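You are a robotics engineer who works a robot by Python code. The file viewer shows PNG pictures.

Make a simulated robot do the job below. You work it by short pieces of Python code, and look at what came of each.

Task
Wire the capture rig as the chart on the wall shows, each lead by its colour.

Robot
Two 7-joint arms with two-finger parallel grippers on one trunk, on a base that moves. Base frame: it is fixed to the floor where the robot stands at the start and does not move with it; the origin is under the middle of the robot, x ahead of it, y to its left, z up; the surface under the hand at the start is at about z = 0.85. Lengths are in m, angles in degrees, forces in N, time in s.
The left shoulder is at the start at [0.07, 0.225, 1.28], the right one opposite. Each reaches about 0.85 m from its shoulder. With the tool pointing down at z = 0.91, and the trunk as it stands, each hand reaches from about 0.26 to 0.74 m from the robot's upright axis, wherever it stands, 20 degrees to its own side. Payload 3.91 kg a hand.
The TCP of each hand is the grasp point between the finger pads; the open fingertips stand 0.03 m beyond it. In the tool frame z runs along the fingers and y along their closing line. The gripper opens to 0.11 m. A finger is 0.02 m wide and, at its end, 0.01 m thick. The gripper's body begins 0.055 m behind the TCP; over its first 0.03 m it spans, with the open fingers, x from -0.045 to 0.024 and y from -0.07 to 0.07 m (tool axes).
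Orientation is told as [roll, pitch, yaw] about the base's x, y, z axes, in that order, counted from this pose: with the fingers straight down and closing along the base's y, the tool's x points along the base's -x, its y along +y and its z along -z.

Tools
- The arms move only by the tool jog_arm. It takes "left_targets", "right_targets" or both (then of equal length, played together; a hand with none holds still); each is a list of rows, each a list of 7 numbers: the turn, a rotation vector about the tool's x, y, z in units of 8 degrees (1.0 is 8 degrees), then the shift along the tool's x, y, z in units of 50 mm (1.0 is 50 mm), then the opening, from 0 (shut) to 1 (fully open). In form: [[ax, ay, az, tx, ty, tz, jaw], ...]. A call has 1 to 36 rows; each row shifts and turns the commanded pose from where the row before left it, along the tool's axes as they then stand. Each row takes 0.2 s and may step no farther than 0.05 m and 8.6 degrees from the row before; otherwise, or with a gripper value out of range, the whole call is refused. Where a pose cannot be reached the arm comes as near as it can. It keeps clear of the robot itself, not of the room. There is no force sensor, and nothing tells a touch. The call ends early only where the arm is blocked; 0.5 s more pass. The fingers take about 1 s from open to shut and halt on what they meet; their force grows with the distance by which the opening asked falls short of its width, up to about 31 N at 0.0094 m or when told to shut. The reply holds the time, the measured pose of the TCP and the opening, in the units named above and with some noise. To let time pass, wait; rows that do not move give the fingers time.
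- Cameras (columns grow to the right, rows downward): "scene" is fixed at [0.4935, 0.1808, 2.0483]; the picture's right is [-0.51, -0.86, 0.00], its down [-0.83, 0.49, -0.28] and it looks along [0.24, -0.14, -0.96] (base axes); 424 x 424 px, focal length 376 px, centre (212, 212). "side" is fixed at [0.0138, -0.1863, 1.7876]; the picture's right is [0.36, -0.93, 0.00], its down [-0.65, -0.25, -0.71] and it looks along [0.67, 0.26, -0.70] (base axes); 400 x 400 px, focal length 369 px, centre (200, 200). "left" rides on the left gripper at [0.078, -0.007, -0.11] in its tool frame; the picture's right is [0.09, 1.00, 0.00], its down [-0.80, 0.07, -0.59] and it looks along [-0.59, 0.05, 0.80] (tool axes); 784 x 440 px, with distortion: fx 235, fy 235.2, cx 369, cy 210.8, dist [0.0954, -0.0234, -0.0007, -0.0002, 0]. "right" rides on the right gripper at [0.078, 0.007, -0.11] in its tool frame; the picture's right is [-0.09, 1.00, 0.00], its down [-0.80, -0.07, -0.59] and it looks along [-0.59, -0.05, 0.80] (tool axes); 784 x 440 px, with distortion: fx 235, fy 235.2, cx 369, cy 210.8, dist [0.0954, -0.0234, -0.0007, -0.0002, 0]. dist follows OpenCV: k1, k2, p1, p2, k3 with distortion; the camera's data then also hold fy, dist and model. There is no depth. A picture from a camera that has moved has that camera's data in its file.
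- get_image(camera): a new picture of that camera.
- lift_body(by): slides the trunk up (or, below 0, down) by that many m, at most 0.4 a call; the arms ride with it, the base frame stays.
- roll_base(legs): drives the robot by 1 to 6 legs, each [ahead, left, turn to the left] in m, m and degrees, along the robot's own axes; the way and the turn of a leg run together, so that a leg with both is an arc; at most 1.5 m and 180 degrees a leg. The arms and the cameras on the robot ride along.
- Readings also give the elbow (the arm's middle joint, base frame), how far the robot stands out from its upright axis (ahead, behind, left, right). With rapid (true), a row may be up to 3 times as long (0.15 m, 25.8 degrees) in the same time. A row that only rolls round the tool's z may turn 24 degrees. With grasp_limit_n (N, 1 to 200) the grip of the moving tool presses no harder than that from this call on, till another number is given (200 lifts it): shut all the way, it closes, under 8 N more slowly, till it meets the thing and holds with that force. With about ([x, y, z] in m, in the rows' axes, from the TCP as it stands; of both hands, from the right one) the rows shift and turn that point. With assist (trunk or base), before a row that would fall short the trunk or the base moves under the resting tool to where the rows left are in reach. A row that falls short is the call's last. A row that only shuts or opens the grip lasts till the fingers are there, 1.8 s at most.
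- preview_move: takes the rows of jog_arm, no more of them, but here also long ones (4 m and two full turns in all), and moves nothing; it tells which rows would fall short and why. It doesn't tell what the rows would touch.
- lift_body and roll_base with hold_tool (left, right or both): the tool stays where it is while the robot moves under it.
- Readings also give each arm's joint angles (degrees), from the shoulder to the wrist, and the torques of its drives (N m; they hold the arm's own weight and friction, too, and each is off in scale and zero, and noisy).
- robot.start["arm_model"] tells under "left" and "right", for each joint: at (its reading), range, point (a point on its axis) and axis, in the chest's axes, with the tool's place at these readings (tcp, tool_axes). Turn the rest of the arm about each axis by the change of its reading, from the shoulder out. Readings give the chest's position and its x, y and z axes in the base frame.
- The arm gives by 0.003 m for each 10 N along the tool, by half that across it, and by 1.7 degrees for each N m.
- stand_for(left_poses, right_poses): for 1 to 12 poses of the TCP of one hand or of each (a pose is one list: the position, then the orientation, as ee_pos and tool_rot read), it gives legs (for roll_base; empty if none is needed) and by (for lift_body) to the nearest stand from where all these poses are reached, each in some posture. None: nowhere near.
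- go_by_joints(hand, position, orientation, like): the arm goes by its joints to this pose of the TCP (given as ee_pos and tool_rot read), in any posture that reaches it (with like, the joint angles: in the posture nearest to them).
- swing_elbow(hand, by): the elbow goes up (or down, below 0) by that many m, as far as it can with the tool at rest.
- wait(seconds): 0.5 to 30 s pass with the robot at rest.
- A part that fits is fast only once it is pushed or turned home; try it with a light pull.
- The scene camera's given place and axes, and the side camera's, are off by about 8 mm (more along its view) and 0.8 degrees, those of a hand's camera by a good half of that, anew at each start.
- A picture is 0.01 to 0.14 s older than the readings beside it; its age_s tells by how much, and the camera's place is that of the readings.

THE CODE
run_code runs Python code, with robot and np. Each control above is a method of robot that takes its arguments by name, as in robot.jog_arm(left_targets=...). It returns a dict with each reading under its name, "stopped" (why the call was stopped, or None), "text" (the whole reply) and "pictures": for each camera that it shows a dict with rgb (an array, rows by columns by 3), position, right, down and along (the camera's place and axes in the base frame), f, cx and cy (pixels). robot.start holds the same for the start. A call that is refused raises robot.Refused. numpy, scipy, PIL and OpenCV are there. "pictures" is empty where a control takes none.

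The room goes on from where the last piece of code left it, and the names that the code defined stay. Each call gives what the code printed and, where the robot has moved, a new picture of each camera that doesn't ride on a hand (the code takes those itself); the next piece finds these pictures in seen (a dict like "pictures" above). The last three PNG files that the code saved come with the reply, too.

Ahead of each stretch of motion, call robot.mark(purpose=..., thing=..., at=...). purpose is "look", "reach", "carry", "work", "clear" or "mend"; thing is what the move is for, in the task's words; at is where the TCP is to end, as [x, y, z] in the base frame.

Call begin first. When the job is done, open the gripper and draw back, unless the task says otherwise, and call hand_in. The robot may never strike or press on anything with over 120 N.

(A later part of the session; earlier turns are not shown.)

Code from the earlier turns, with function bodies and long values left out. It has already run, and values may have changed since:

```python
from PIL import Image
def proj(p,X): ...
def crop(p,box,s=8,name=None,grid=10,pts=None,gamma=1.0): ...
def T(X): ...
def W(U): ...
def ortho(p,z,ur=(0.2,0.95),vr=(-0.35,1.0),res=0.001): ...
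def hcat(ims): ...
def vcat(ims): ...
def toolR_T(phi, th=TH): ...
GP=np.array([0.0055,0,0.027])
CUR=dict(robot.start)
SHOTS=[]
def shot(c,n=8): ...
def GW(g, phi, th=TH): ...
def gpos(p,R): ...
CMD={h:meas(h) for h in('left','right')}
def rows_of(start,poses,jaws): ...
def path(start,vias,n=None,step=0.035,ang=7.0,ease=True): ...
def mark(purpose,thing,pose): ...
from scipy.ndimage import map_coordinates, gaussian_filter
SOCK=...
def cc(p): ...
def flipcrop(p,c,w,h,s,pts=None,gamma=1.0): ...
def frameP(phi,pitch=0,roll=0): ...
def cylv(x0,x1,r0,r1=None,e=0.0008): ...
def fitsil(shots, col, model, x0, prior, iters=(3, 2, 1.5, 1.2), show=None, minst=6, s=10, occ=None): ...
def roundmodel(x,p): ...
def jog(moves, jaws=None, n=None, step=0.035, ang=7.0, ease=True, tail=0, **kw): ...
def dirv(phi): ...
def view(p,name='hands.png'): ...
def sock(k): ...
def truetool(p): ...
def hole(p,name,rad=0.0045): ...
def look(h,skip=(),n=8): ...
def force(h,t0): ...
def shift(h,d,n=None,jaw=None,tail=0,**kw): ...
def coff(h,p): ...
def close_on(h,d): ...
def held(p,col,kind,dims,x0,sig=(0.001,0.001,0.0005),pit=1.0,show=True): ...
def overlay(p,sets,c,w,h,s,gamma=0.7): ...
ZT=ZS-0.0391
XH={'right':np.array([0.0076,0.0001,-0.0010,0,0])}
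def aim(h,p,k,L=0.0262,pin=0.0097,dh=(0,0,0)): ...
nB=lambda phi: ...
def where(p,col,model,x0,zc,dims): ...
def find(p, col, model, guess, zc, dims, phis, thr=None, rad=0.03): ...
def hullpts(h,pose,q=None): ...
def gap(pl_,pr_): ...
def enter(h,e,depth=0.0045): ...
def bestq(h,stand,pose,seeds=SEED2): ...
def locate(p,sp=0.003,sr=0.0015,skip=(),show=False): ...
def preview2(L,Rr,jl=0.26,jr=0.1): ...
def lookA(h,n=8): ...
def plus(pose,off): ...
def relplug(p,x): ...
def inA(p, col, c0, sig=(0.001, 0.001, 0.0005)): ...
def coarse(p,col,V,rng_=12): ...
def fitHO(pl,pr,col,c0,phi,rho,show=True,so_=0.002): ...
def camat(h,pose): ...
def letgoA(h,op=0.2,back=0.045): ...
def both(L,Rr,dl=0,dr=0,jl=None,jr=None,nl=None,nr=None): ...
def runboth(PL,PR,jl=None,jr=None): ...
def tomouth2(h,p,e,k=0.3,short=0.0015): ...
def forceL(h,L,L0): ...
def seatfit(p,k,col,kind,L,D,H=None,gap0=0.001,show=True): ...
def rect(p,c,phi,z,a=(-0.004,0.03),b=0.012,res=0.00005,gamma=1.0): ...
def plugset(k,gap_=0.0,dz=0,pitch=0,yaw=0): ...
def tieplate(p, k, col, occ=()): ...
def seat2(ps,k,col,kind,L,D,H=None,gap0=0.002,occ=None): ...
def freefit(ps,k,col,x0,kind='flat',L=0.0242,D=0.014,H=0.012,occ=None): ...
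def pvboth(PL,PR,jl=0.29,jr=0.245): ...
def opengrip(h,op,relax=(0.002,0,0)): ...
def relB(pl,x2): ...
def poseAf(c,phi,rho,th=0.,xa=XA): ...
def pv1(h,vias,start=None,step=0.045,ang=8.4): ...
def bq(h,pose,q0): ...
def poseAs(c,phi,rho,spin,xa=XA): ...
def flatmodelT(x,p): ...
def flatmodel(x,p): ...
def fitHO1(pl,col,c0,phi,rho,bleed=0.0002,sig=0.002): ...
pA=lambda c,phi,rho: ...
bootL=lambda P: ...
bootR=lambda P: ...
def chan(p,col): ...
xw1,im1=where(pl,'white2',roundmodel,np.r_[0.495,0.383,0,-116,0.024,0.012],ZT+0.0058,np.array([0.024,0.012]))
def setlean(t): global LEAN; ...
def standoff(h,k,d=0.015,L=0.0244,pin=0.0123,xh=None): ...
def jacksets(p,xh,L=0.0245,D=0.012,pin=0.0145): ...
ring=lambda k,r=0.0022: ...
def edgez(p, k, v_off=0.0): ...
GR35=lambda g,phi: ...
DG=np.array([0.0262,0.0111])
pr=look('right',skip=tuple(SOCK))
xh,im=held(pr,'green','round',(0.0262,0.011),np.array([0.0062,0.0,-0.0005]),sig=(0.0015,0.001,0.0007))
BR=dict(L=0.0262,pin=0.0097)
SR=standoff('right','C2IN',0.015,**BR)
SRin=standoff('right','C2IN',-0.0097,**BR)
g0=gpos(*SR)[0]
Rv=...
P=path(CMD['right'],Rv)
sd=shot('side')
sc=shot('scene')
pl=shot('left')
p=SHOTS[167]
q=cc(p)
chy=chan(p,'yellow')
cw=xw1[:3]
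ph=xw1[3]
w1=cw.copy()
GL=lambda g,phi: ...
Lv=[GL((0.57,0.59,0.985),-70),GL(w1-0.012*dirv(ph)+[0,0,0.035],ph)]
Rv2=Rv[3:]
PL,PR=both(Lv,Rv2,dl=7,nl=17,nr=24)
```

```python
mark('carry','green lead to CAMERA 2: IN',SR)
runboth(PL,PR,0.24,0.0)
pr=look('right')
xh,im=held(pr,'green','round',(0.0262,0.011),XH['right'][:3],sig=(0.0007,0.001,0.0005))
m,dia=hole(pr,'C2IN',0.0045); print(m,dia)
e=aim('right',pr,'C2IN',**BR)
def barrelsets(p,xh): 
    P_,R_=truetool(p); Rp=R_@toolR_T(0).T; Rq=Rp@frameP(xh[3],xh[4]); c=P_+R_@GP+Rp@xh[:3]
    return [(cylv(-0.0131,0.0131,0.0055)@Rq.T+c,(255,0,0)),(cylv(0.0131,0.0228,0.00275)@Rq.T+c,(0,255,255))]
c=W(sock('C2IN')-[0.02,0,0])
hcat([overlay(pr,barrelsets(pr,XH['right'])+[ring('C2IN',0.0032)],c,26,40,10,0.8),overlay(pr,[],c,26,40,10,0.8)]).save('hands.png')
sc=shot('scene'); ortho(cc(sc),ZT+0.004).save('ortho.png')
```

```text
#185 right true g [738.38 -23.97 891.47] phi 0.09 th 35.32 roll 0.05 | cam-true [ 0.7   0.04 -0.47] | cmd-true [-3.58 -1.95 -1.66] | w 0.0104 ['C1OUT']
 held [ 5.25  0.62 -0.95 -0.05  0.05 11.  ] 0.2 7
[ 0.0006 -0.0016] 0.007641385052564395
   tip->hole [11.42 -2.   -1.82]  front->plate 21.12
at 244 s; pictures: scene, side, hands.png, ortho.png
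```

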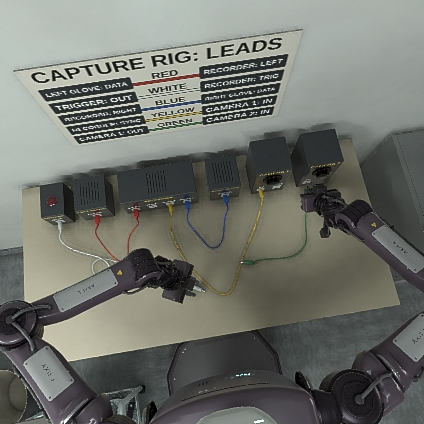

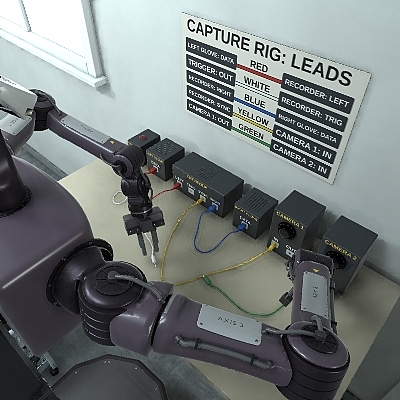

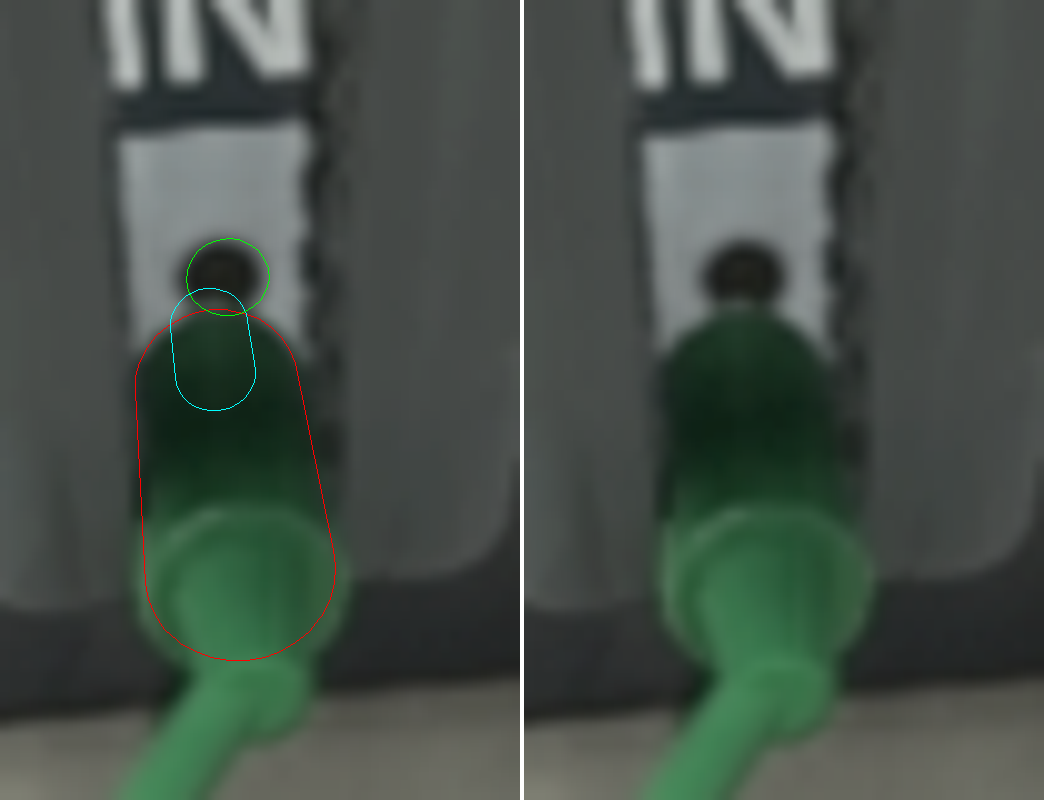

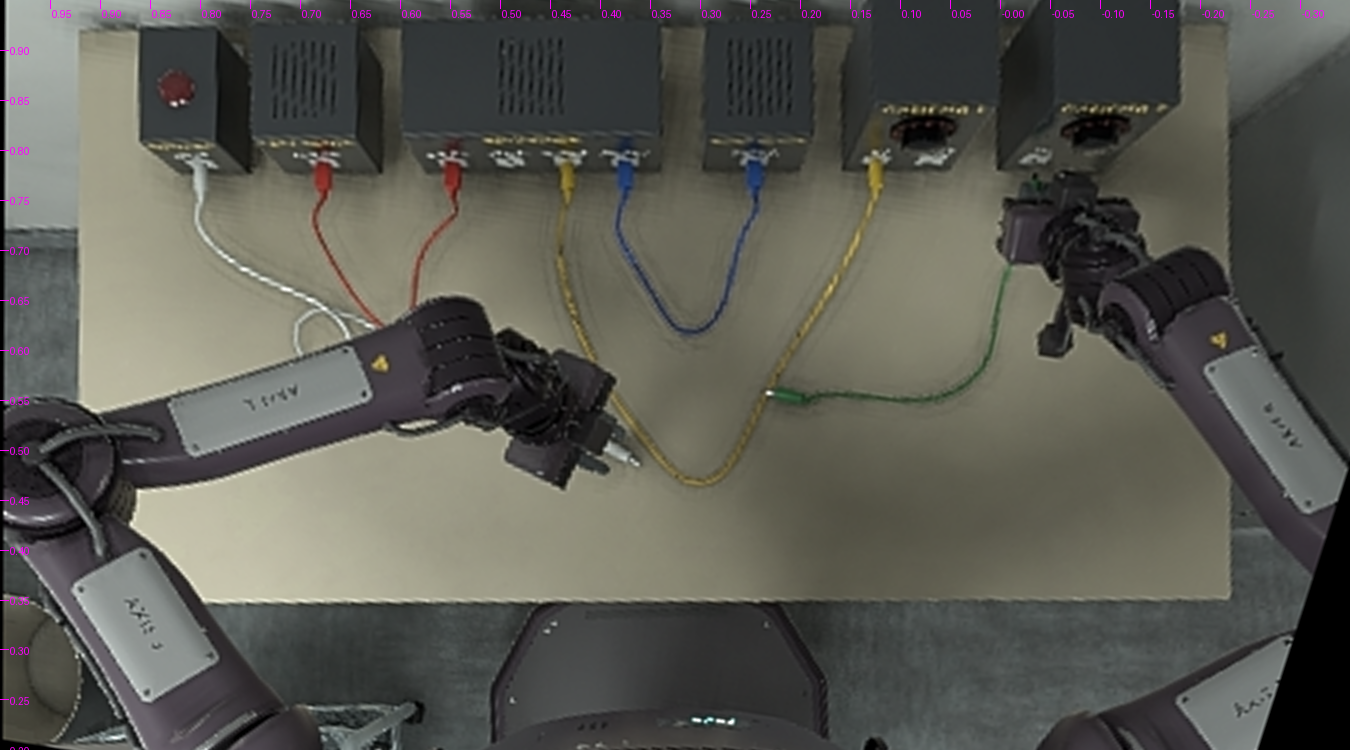

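```python
XH['right']=np.array([0.0052,-0.0003,-0.0012,0,0]); DH=(0,0.0006,-0.0002)
e=aim('right',pr,'C2IN',dh=DH,**BR)
cf=coff('right',pr); d=e-cf*np.array([0.8,0.5,0.5]); P_,R_=CMD['right']
mark('carry','green plug to CAMERA 2: IN',SRin)
jog({'right':[(P_+W([d[0]*0.3,d[1],d[2]]),R_),(P_+W([d[0]-0.004,d[1],d[2]]),R_)]},n=4)
T0=np.array(CUR['right_joint torques'])
p0=pr; pr=look('right'); e=aim('right',pr,'C2IN',dh=DH,**BR); print(edgez(p0,'C2IN',-0.001),edgez(pr,'C2IN',-0.001))
c=W(sock('C2IN')-[0.008,0,0])
hcat([overlay(pr,barrelsets(pr,XH['right'])+[ring('C2IN',0.0032)],c,18,26,14,0.7),overlay(pr,[],c,18,26,14,0.7),overlay(p0,[],c,18,26,14,0.7)]).save('hands.png')
```

```text
tip->hole [11.55 -1.1  -1.69]  front->plate 21.25
#187 right true g [747.98 -24.66 889.3 ] phi 0.05 th 35.28 roll 0.10 | cam-true [ 0.4   0.38 -0.8 ] | cmd-true [-2.76 -1.38 -0.35] | w 0.0104 ['C1OUT']
   tip->hole [ 1.95 -0.39  0.5 ]  front->plate 11.65
(np.float64(-0.8), array([374.63, 202.69])) (np.float64(-0.95), array([375.05, 200.79]))
at 245 s; pictures: scene, side, hands.png
```

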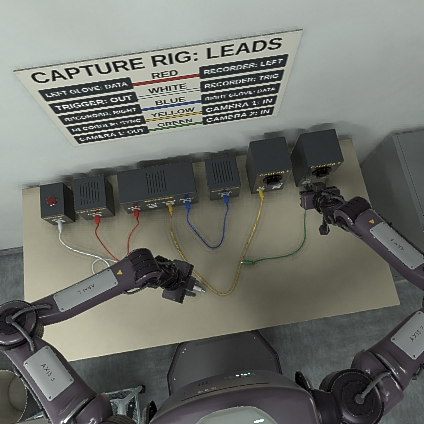

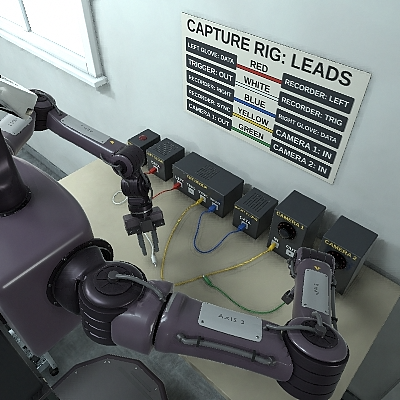

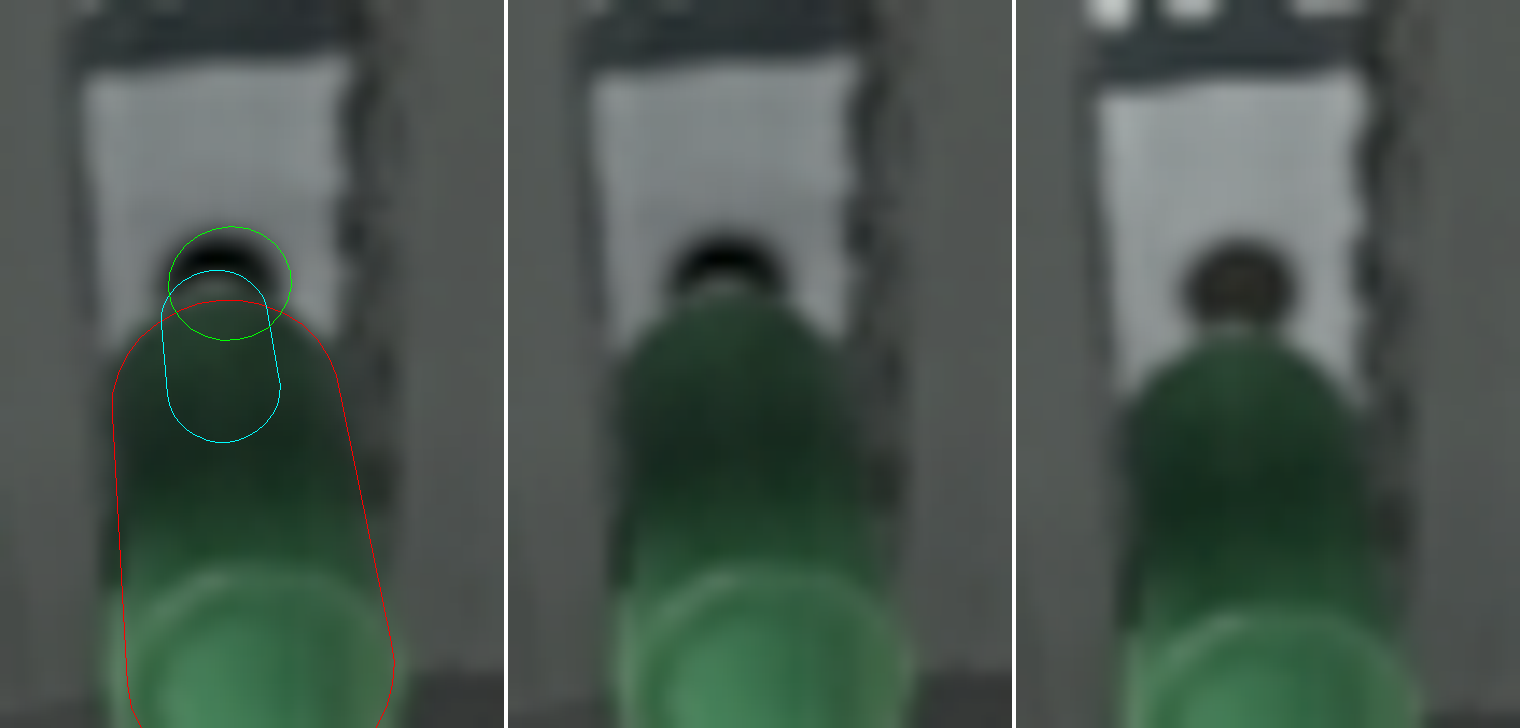

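```python
mark('work','green plug into CAMERA 2: IN',SRin)
u0=pr['g'][0]
enter('right',np.array([0.002,-0.0001,0.0008]),0.0075)
pr=look('right'); print('force',np.round(force('right',T0),1),edgez(pr,'C2IN',-0.001)); e=aim('right',pr,'C2IN',dh=DH,**BR); p1=pr
hcat([overlay(pr,barrelsets(pr,XH['right'])+[ring('C2IN',0.0032)],c,18,26,14,0.7),overlay(pr,[],c,18,26,14,0.7),overlay(SHOTS[27],[],W(sock('C1IN')-[0.008,0,0]),18,26,14,0.7)]).save('hands.png')
```

```text
#188 right true g [753.71 -25.28 890.82] phi -0.13 th 34.91 roll -0.05 | cam-true [ 1.71 -0.66  0.73] | cmd-true [ 1.01 -0.86 -1.07] | w 0.0103 ['C1OUT']
force [ 6.3  0.2 -0.9] (np.float64(-1.07), array([375.42, 195.8 ]))
   tip->hole [-3.77  0.32 -0.85]  front->plate 5.93
at 246 s; pictures: scene, side, hands.png
```

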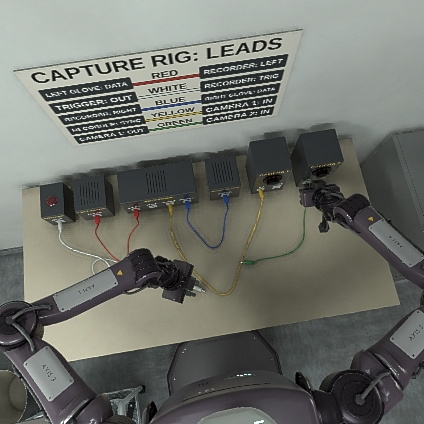

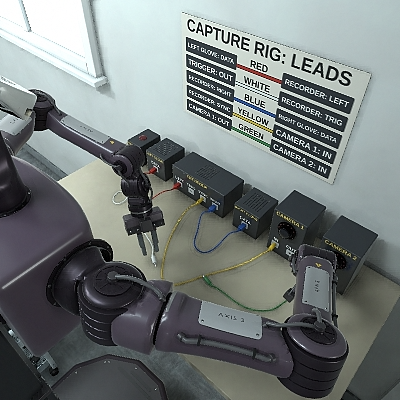

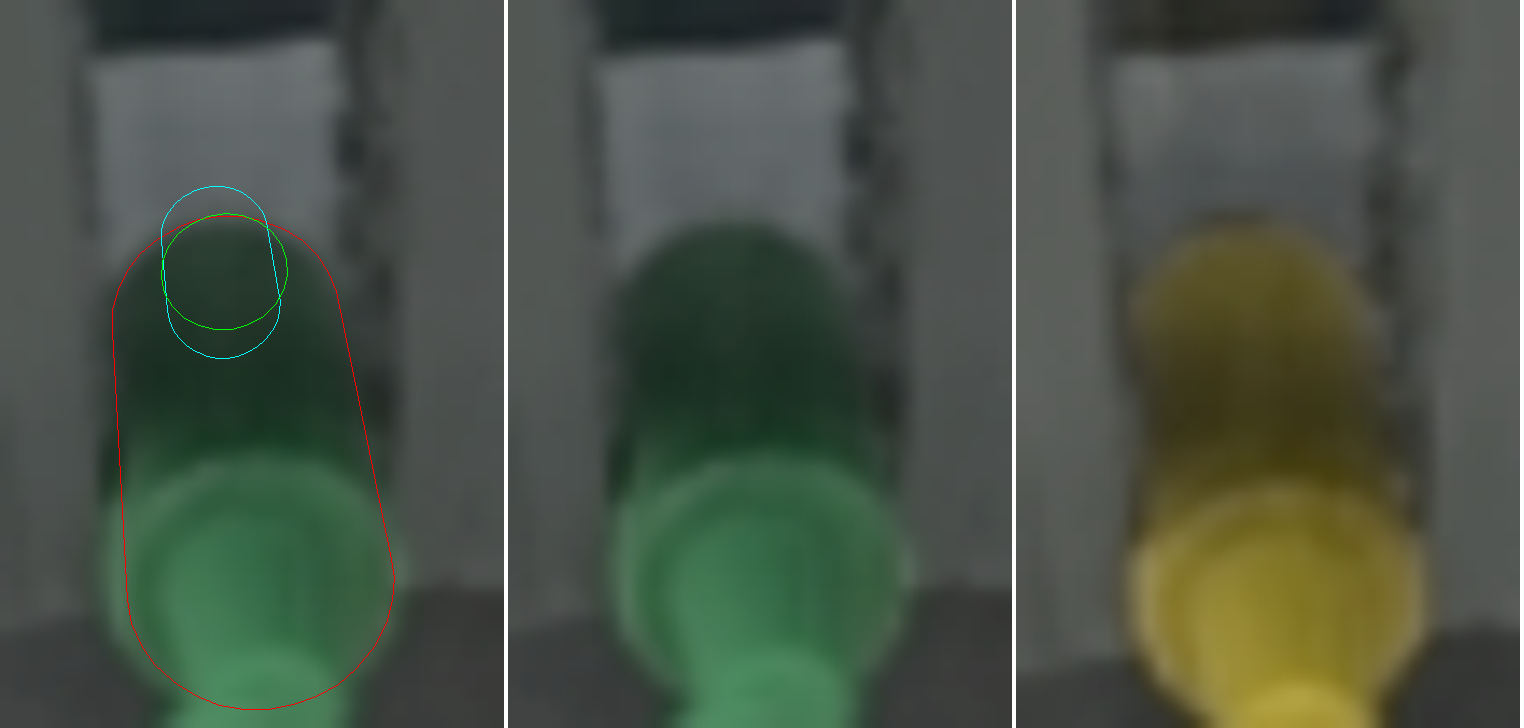

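```python
u0=pr['g'][0]
shift('right',[0.007,0.0002,-0.0009],n=4)
pr=look('right'); print('force',np.round(force('right',T0),1),edgez(pr,'C2IN',-0.001)); e=aim('right',pr,'C2IN',dh=DH,**BR); p2=pr
hcat([overlay(pr,barrelsets(pr,XH['right'])+[ring('C2IN',0.0032)],c,18,26,14,0.7),overlay(pr,[],c,18,26,14,0.7),overlay(SHOTS[29],[],W(sock('C1IN')-[0.008,0,0]),18,26,14,0.7)]).save('hands.png')
```

```text
#189 right true g [755.4  -25.89 891.08] phi -0.11 th 34.66 roll -0.22 | cam-true [1.21 0.04 0.47] | cmd-true [ 6.32 -0.05 -2.24] | w 0.0104 ['C1OUT']
force [14.9  1.  -4.5] (np.float64(-0.88), array([376.12, 194.83]))
   tip->hole [-5.45  0.93 -0.99]  front->plate 4.25
at 247 s; pictures: scene, side, hands.png
```

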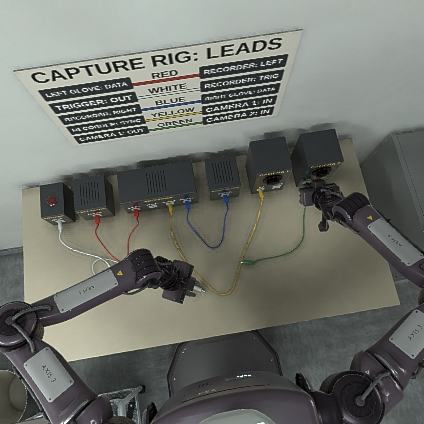

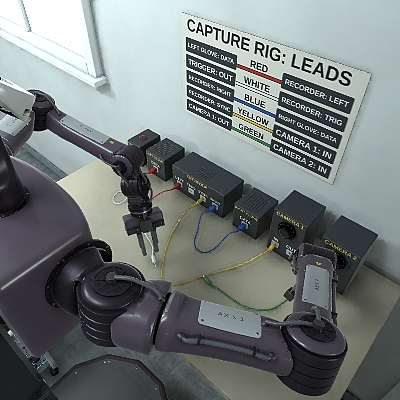

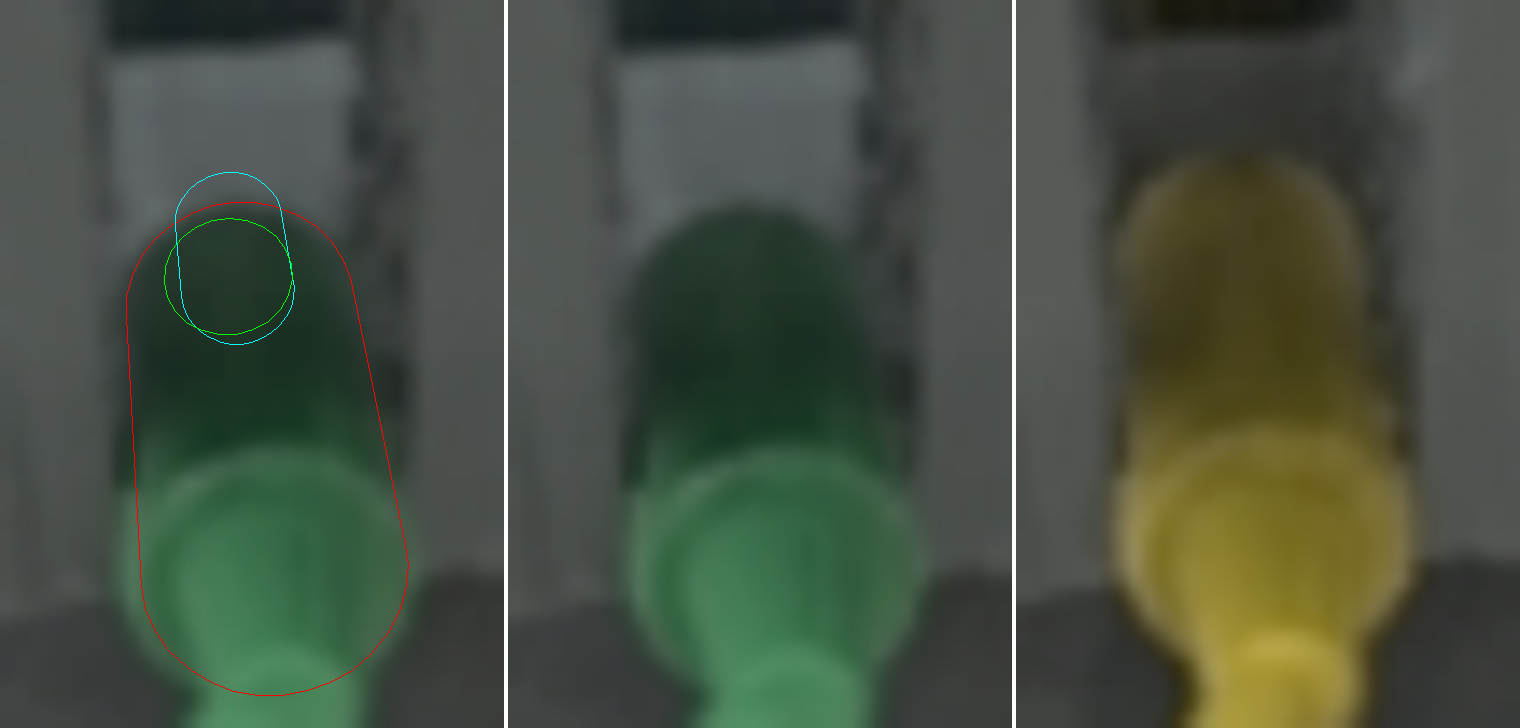

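```python
g,phi,th,_=gpos(*CMD['right'])
jog({'right':[GW(g+[0.001,0,0.0002],phi,th+2.2),GW(g+[0.0065,0,0.0003],phi,th+2.6)]},n=4)
pr=look('right'); print('force',np.round(force('right',T0),1),edgez(pr,'C2IN',-0.001)); e=aim('right',pr,'C2IN',dh=DH,**BR); p3=pr
hcat([overlay(pr,barrelsets(pr,XH['right'])+[ring('C2IN',0.0032)],c,18,26,14,0.7),overlay(pr,[],c,18,26,14,0.7),overlay(SHOTS[29],[],W(sock('C1IN')-[0.008,0,0]),18,26,14,0.7)]).save('hands.png')
```

```text
#190 right true g [761.44 -24.81 888.52] phi 0.03 th 36.42 roll -0.15 | cam-true [ 1.83 -0.67  0.88] | cmd-true [ 6.78 -1.13  0.63] | w 0.0104 ['C1OUT']
force [19.5  0.  -4.1] (np.float64(-1.18), array([374.1 , 194.16]))
   tip->hole [-11.52  -0.23   0.72]  front->plate -1.82
at 248 s; pictures: scene, side, hands.png
```

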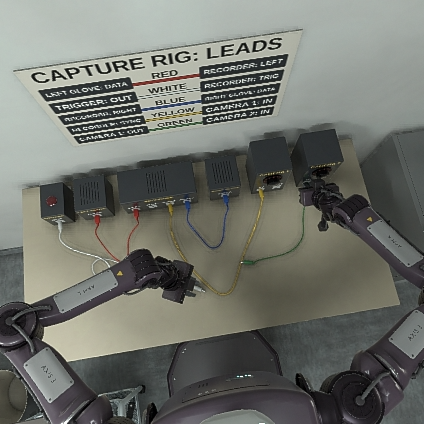

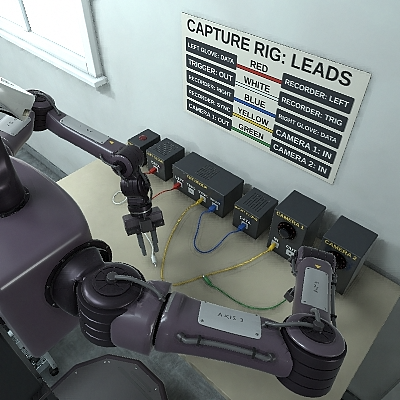

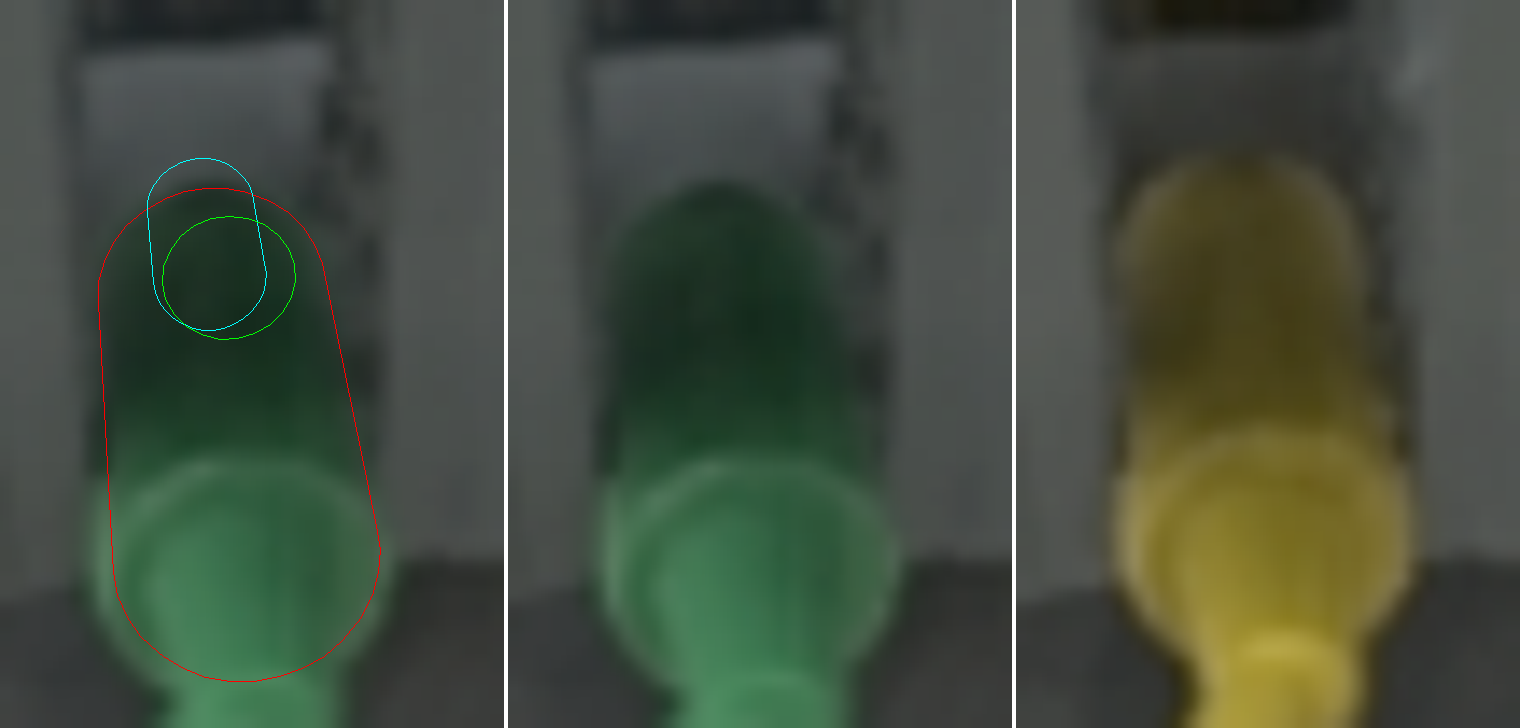

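```python
g,phi,th,_=gpos(*CMD['right'])
jog({'right':[GW(g+[0.003,0,0.0006],phi,th)]},n=2)
pr=look('right'); print('force',np.round(force('right',T0),1),edgez(pr,'C2IN',-0.001)); p4=pr
hcat([flipcrop(p,(374,175),20,32,12,None,0.6) for p in(p3,p4,SHOTS[29])]).save('hands.png')
```

```text
#191 right true g [761.63 -24.92 888.65] phi 0.25 th 36.45 roll -0.12 | cam-true [0.75 0.84 0.52] | cmd-true [ 9.59 -1.02  1.1 ] | w 0.0104 ['C1OUT']
force [25.8 -1.1 -5.9] (np.float64(-1.04), array([374.18, 194.06]))
at 249 s; pictures: scene, side, hands.png
```

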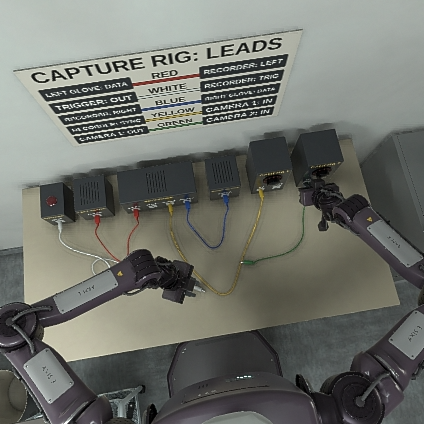

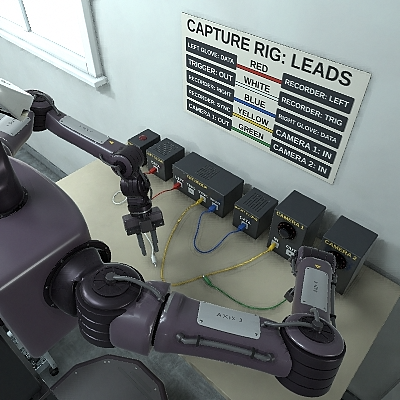

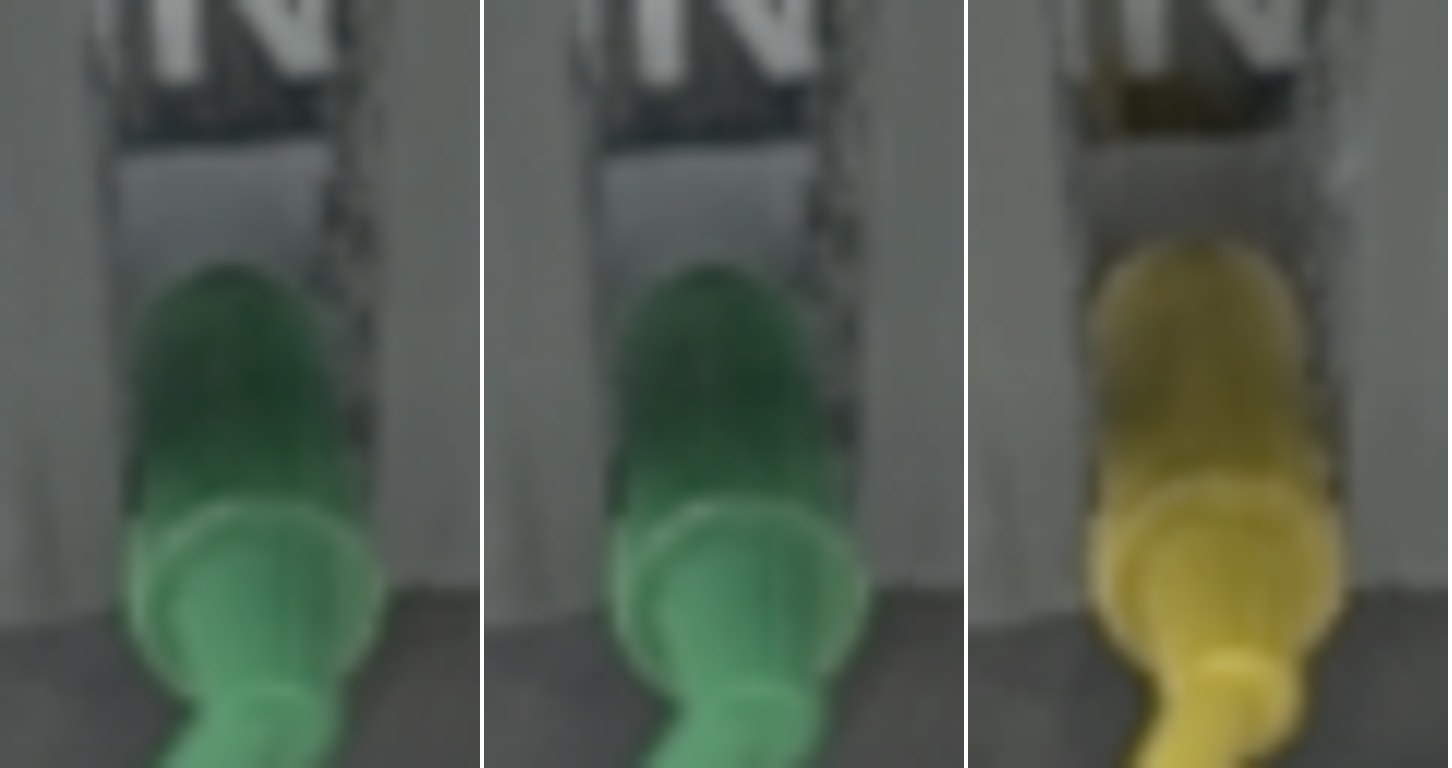

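```python
gt=pr['g'].copy(); mark('work','green plug: light pull',GW(gt,0))
jog({'right':[GW(gt+[-0.0045,-0.0011,0.0],0,36.3)]},n=5)
pr=look('right'); print('force',np.round(force('right',T0),1),edgez(pr,'C2IN',-0.001))
setlean(24); pl=look('left',skip=tuple(SOCK))
xw,im=where(pl,'white2',roundmodel,xw1,ZT+0.0058,np.array([0.0245,0.0122])); setlean(35)
hcat([flipcrop(p,(374,175),20,26,12,None,0.6) for p in(p4,pr)]+[im]).save('hands.png')
sc=shot('scene'); sd=shot('side')
hcat([ortho(cc(p),ZT+0.0055,ur=(0.48,0.63),vr=(0.12,0.29),res=0.00025) for p in(sc,sd)]).save('ortho.png')
```

```text
#192 right true g [760.22 -25.5  889.02] phi -0.13 th 36.51 roll 0.02 | cam-true [ 1.84 -0.13  1.59] | cmd-true [-3.09 -0.53 -0.37] | w 0.0104 ['C1OUT']
force [-5.3  2.4  5.2] (np.float64(-1.4), array([375.31, 193.67]))
#193 left true g [499.01 392.63 890.41] phi -115.83 th 24.16 roll -0.01 | cam-true [0.3 1.5 0.5] | cmd-true [-0.93 -0.33  0.23] | w 0.0268 []
  plug [496.6 378.4 855.6] phi -119.4 dims [24.5 12.2] cost 1.5 | from grasp point: along 13.8 left 4.0 z -34.8
at 250 s; pictures: scene, side, hands.png, ortho.png
```

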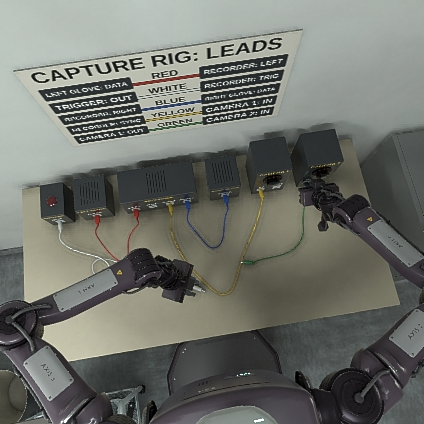

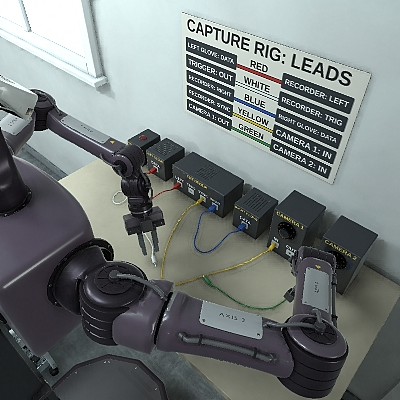

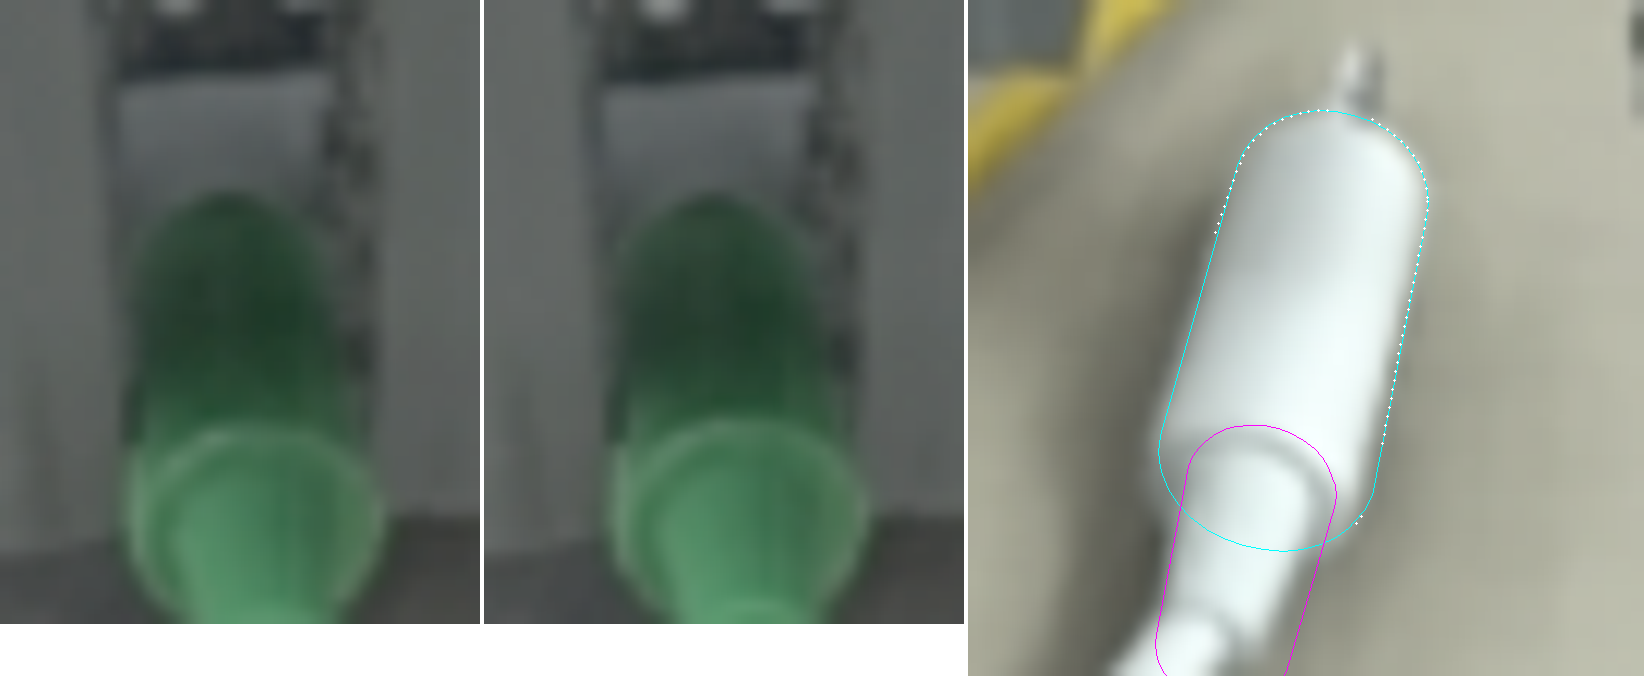

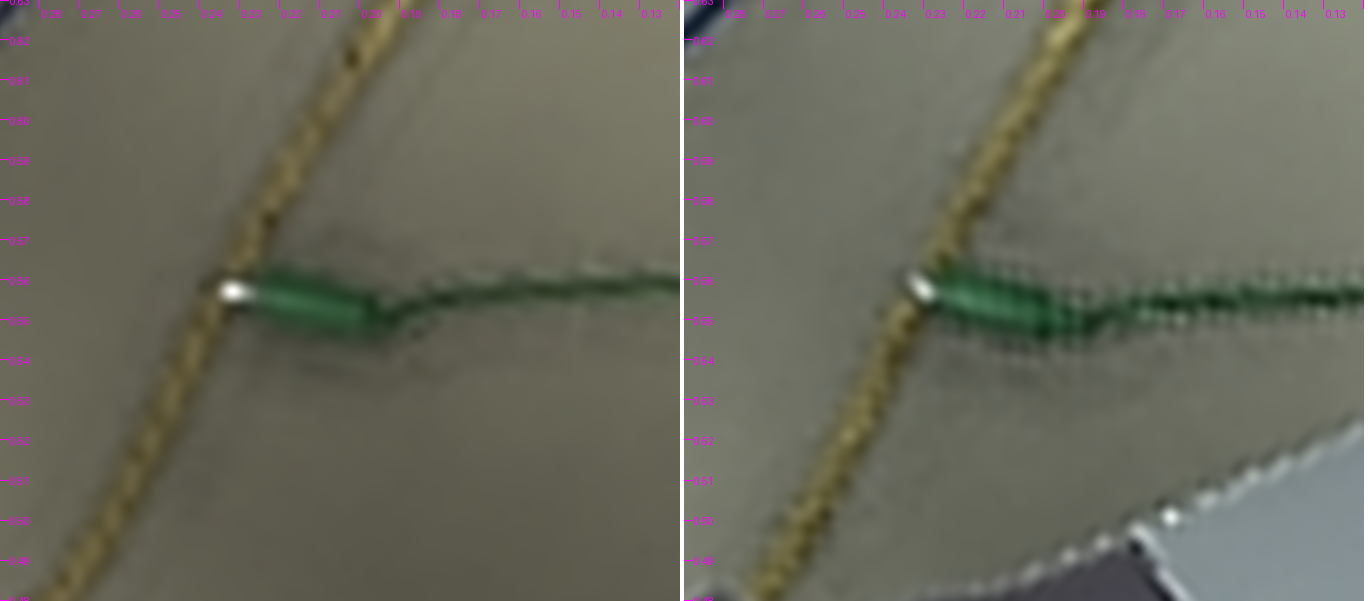

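```python
g1p=np.array([0.553,0.2135,ZT+0.0062]); g1h=80
GPRE=GR35(g1p-0.013*dirv(g1h)+[0,0,0.04],g1h)
mark('clear','green plug in CAMERA 2: IN',GR35((0.72,-0.02,0.92),0))
p_,R_=opengrip('right',0.26,(0.001,0,0))
Rv=[(p_-R_[:,2]*0.03+W([-0.012,0,0]),R_),GR35((0.65,0.03,0.96),22),GR35((0.575,0.14,0.945),60),GPRE]
g=xw[:3]-0.0062*dirv(xw[3]); g[2]=0.8560; g=g+0.6*coff('left',pl)
Lv=[GL(g-0.004*dirv(xw[3])+[0,0,0.018],xw[3]),GL(g,xw[3])]
PL,PR=both(Lv,Rv,dl=9,nl=6,nr=16)
print(len(PL),min(gap(a,b) for a,b in zip(PL,PR)))
mark('reach','second green plug and second white plug',GR35(g1p,g1h))
runboth(PL,PR,0.24,0.26)
setlean(24); pl=look('left',skip=tuple(SOCK)); xw,im=where(pl,'white2',roundmodel,xw,ZT+0.0058,np.array([0.0248,0.0122])); setlean(35)
pr=look('right',skip=tuple(SOCK)); xg,im2=find(pr,'green',roundmodel,g1p[:2],ZT+0.0062,DG,range(66,96,7),thr=12,rad=0.012)
hcat([im.resize((600,600)),im2.resize((600,600))]).save('fit.png'); view(pr)
```

```text
16 0.13259444286224709
#196 left true g [500.82 384.03 856.52] phi -119.00 th 24.12 roll -0.06 | cam-true [0.3 1.5 0.5] | cmd-true [-1.72 -0.38 -0.38] | w 0.0268 []
  plug [499.2 379.  855.6] phi -119.9 dims [25.  12.4] cost 14.3 | from grasp point: along 5.2 left 1.0 z -0.9
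#197 right true g [551.43 202.02 896.57] phi 79.97 th 35.17 roll -0.06 | cam-true [0.5 1.2 0.5] | cmd-true [-0.69 -1.32 -0.54] | w 0.0286 []
  plug [552.7 211.2 856. ] phi 77.6 dims [26.2 11.3] cost 1.9 | from grasp point: along 9.2 left 0.4 z -40.5
at 255 s; pictures: scene, side, fit.png, hands.png
```

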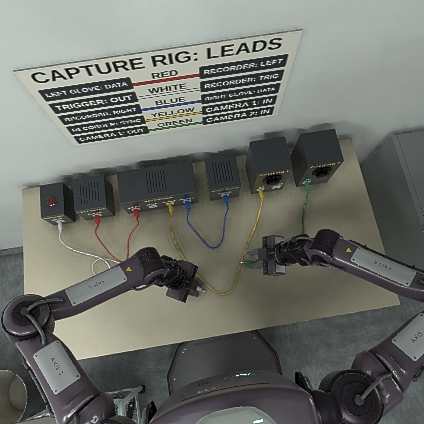

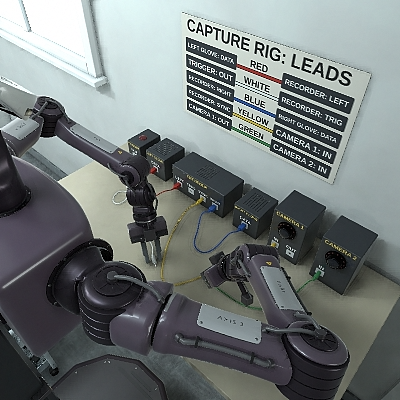

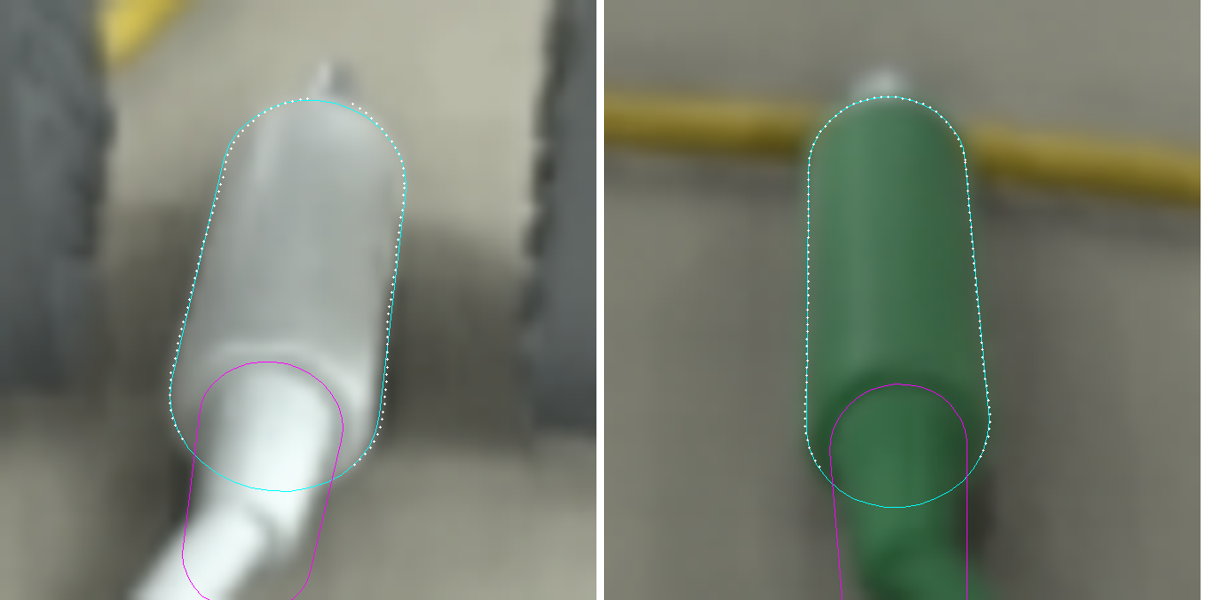

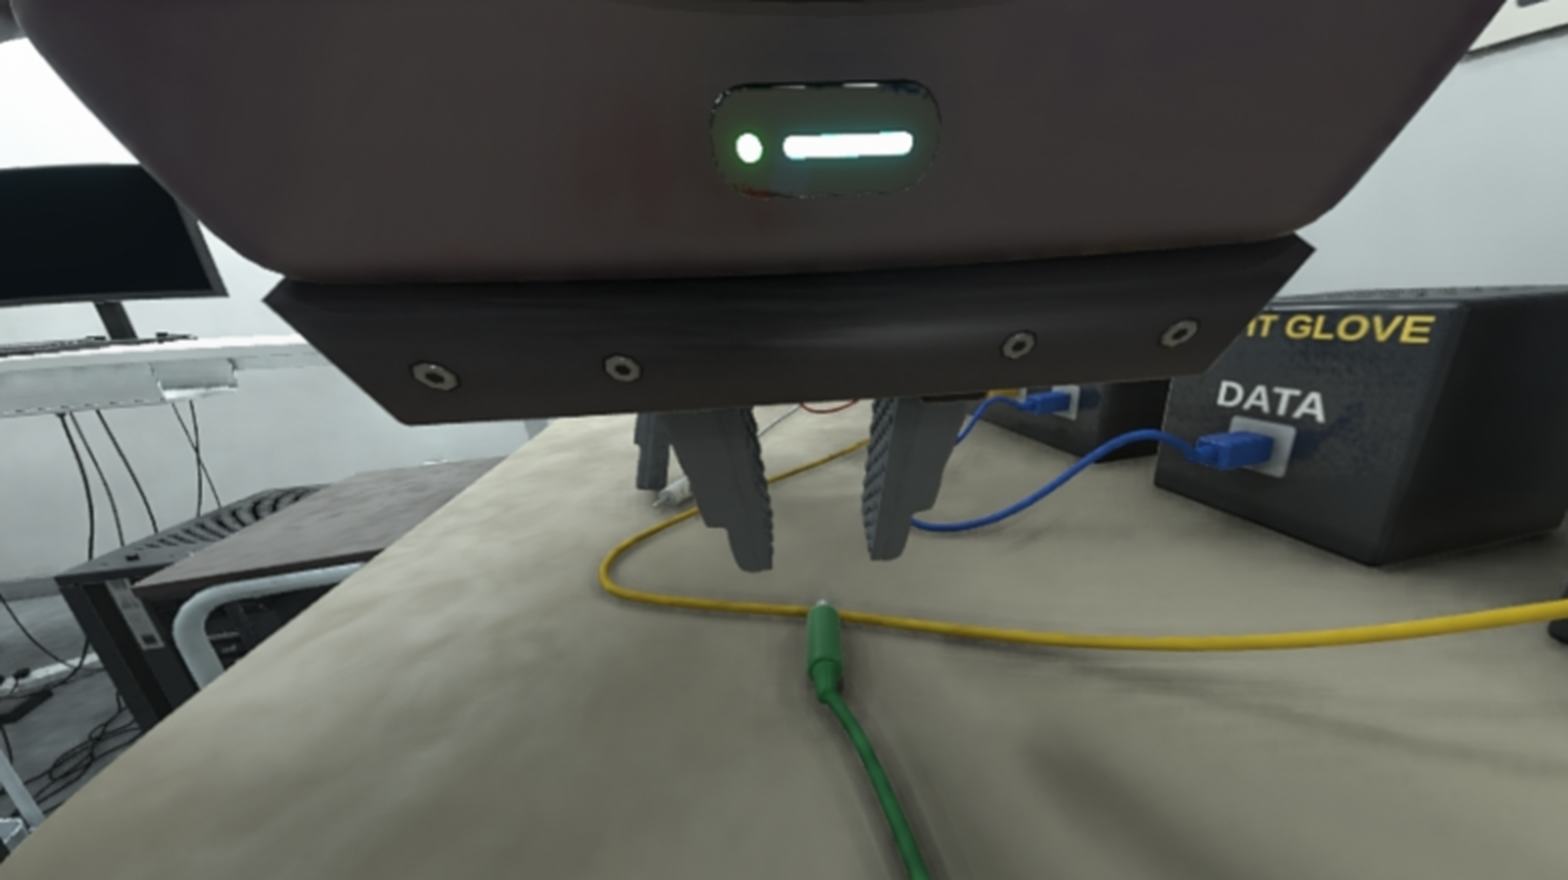

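```python
def pitchfit(p,col,x0,D=0.0112,L=0.0262):
    def m(x,_):
        Rq=frameP(x[2],x[3]); c=np.array([x[0],x[1],ZT+0.0055+abs(np.radians(x[3]))*L/2])
        return W(cylv(-L/2-x[4],L/2+x[4],0.0055+x[4])@Rq.T+c),[W(cylv(-L/2-0.013,-L/2,0.0035,0.0042)@Rq.T+c)]
    x,so,im=fitsil([p],col,m,[x0[0],x0[1],x0[3],0.5,1e-4],lambda x:[x[3]/5,(x[4]-1e-4)/0.0002],show=True); print(np.round(x*[1e3,1e3,1,1,1e3],2),round(so.cost,1)); return x
xp=pitchfit(pr,'green',xg); pitchfit(SHOTS[179],'green',np.array([0.4535,0.5572,0,136.2]))
pit=float(np.clip(xp[3],0,3))
g=np.array([xp[0],xp[1],0])-0.0075*dirv(xg[3]); g[2]=0.8568; g=g+0.6*coff('right',pr)
PRv=path(CMD['right'],[GW(g-0.003*dirv(xg[3])+[0,0,0.02],xg[3],35+pit),GW(g,xg[3],35+pit)],6)
pL=plus(CMD['left'],W(-0.0008*dirv(-119)+0.0007*nB(-119)+[0,0,-0.0006]))
runboth([pL]*6,PRv,lambda i,n:0.24 if i<1 else 0.0,0.26)
setlean(24); pl=look('left',skip=tuple(SOCK))
xh,im=held(pl,'white2','round',(0.025,0.012),np.array([0.0058,0.0003,-0.0006]),sig=(0.002,0.001,0.0005))
XH['left']=np.array([0.0058,0.0002,-0.0006,0.4,0.0]); cpl=W(pl['g']+0.008*dirv(-119))
i1=overlay(pl,jacksets(pl,XH['left'],0.025,0.012,0.0145),cpl,20,30,10,1.0); i2=flipcrop(pl,(370,180),20,30,10); i3=flipcrop(SHOTS[170],(370,180),20,30,10)
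setlean(35); pr=look('right',skip=tuple(SOCK)); xp=pitchfit(pr,'green',xg)
d=np.r_[xp[:2],ZT+0.0055]-pr['g']; print('along %.1f left %.1f z %.1f'%(d@dirv(xg[3])*1e3,d@nB(xg[3])*1e3,d[2]*1e3))
vcat([hcat([i1,i2,i3]),hcat([crop(p,(340,135,410,205),7,None,5,None,0.9) for p in(SHOTS[21],SHOTS[180],pr)])]).save('hands.png')
```

```text
[552.82 211.87  77.61  -0.55   0.17] 1.6
[453.72 556.96 136.06  -4.87  -0.03] 1.9
#198 left true g [500.56 385.77 855.79] phi -119.52 th 24.10 roll -0.12 | cam-true [0.3 1.5 0.5] | cmd-true [-0.46 -1.77 -0.25] | w 0.0108 []
 held [ 6.29 -0.24 -0.62 -0.06 -0.1  11.98] 2.26 22
#199 right true g [552.16 204.92 858.02] phi 77.86 th 35.24 roll 0.09 | cam-true [0.5 1.2 0.5] | cmd-true [-1.36 -1.17 -1.54] | w 0.0286 []
[552.36 210.92  77.61   0.65   0.08] 1.1
along 5.9 left 1.1 z -2.7
at 256 s; pictures: scene, side, hands.png
```

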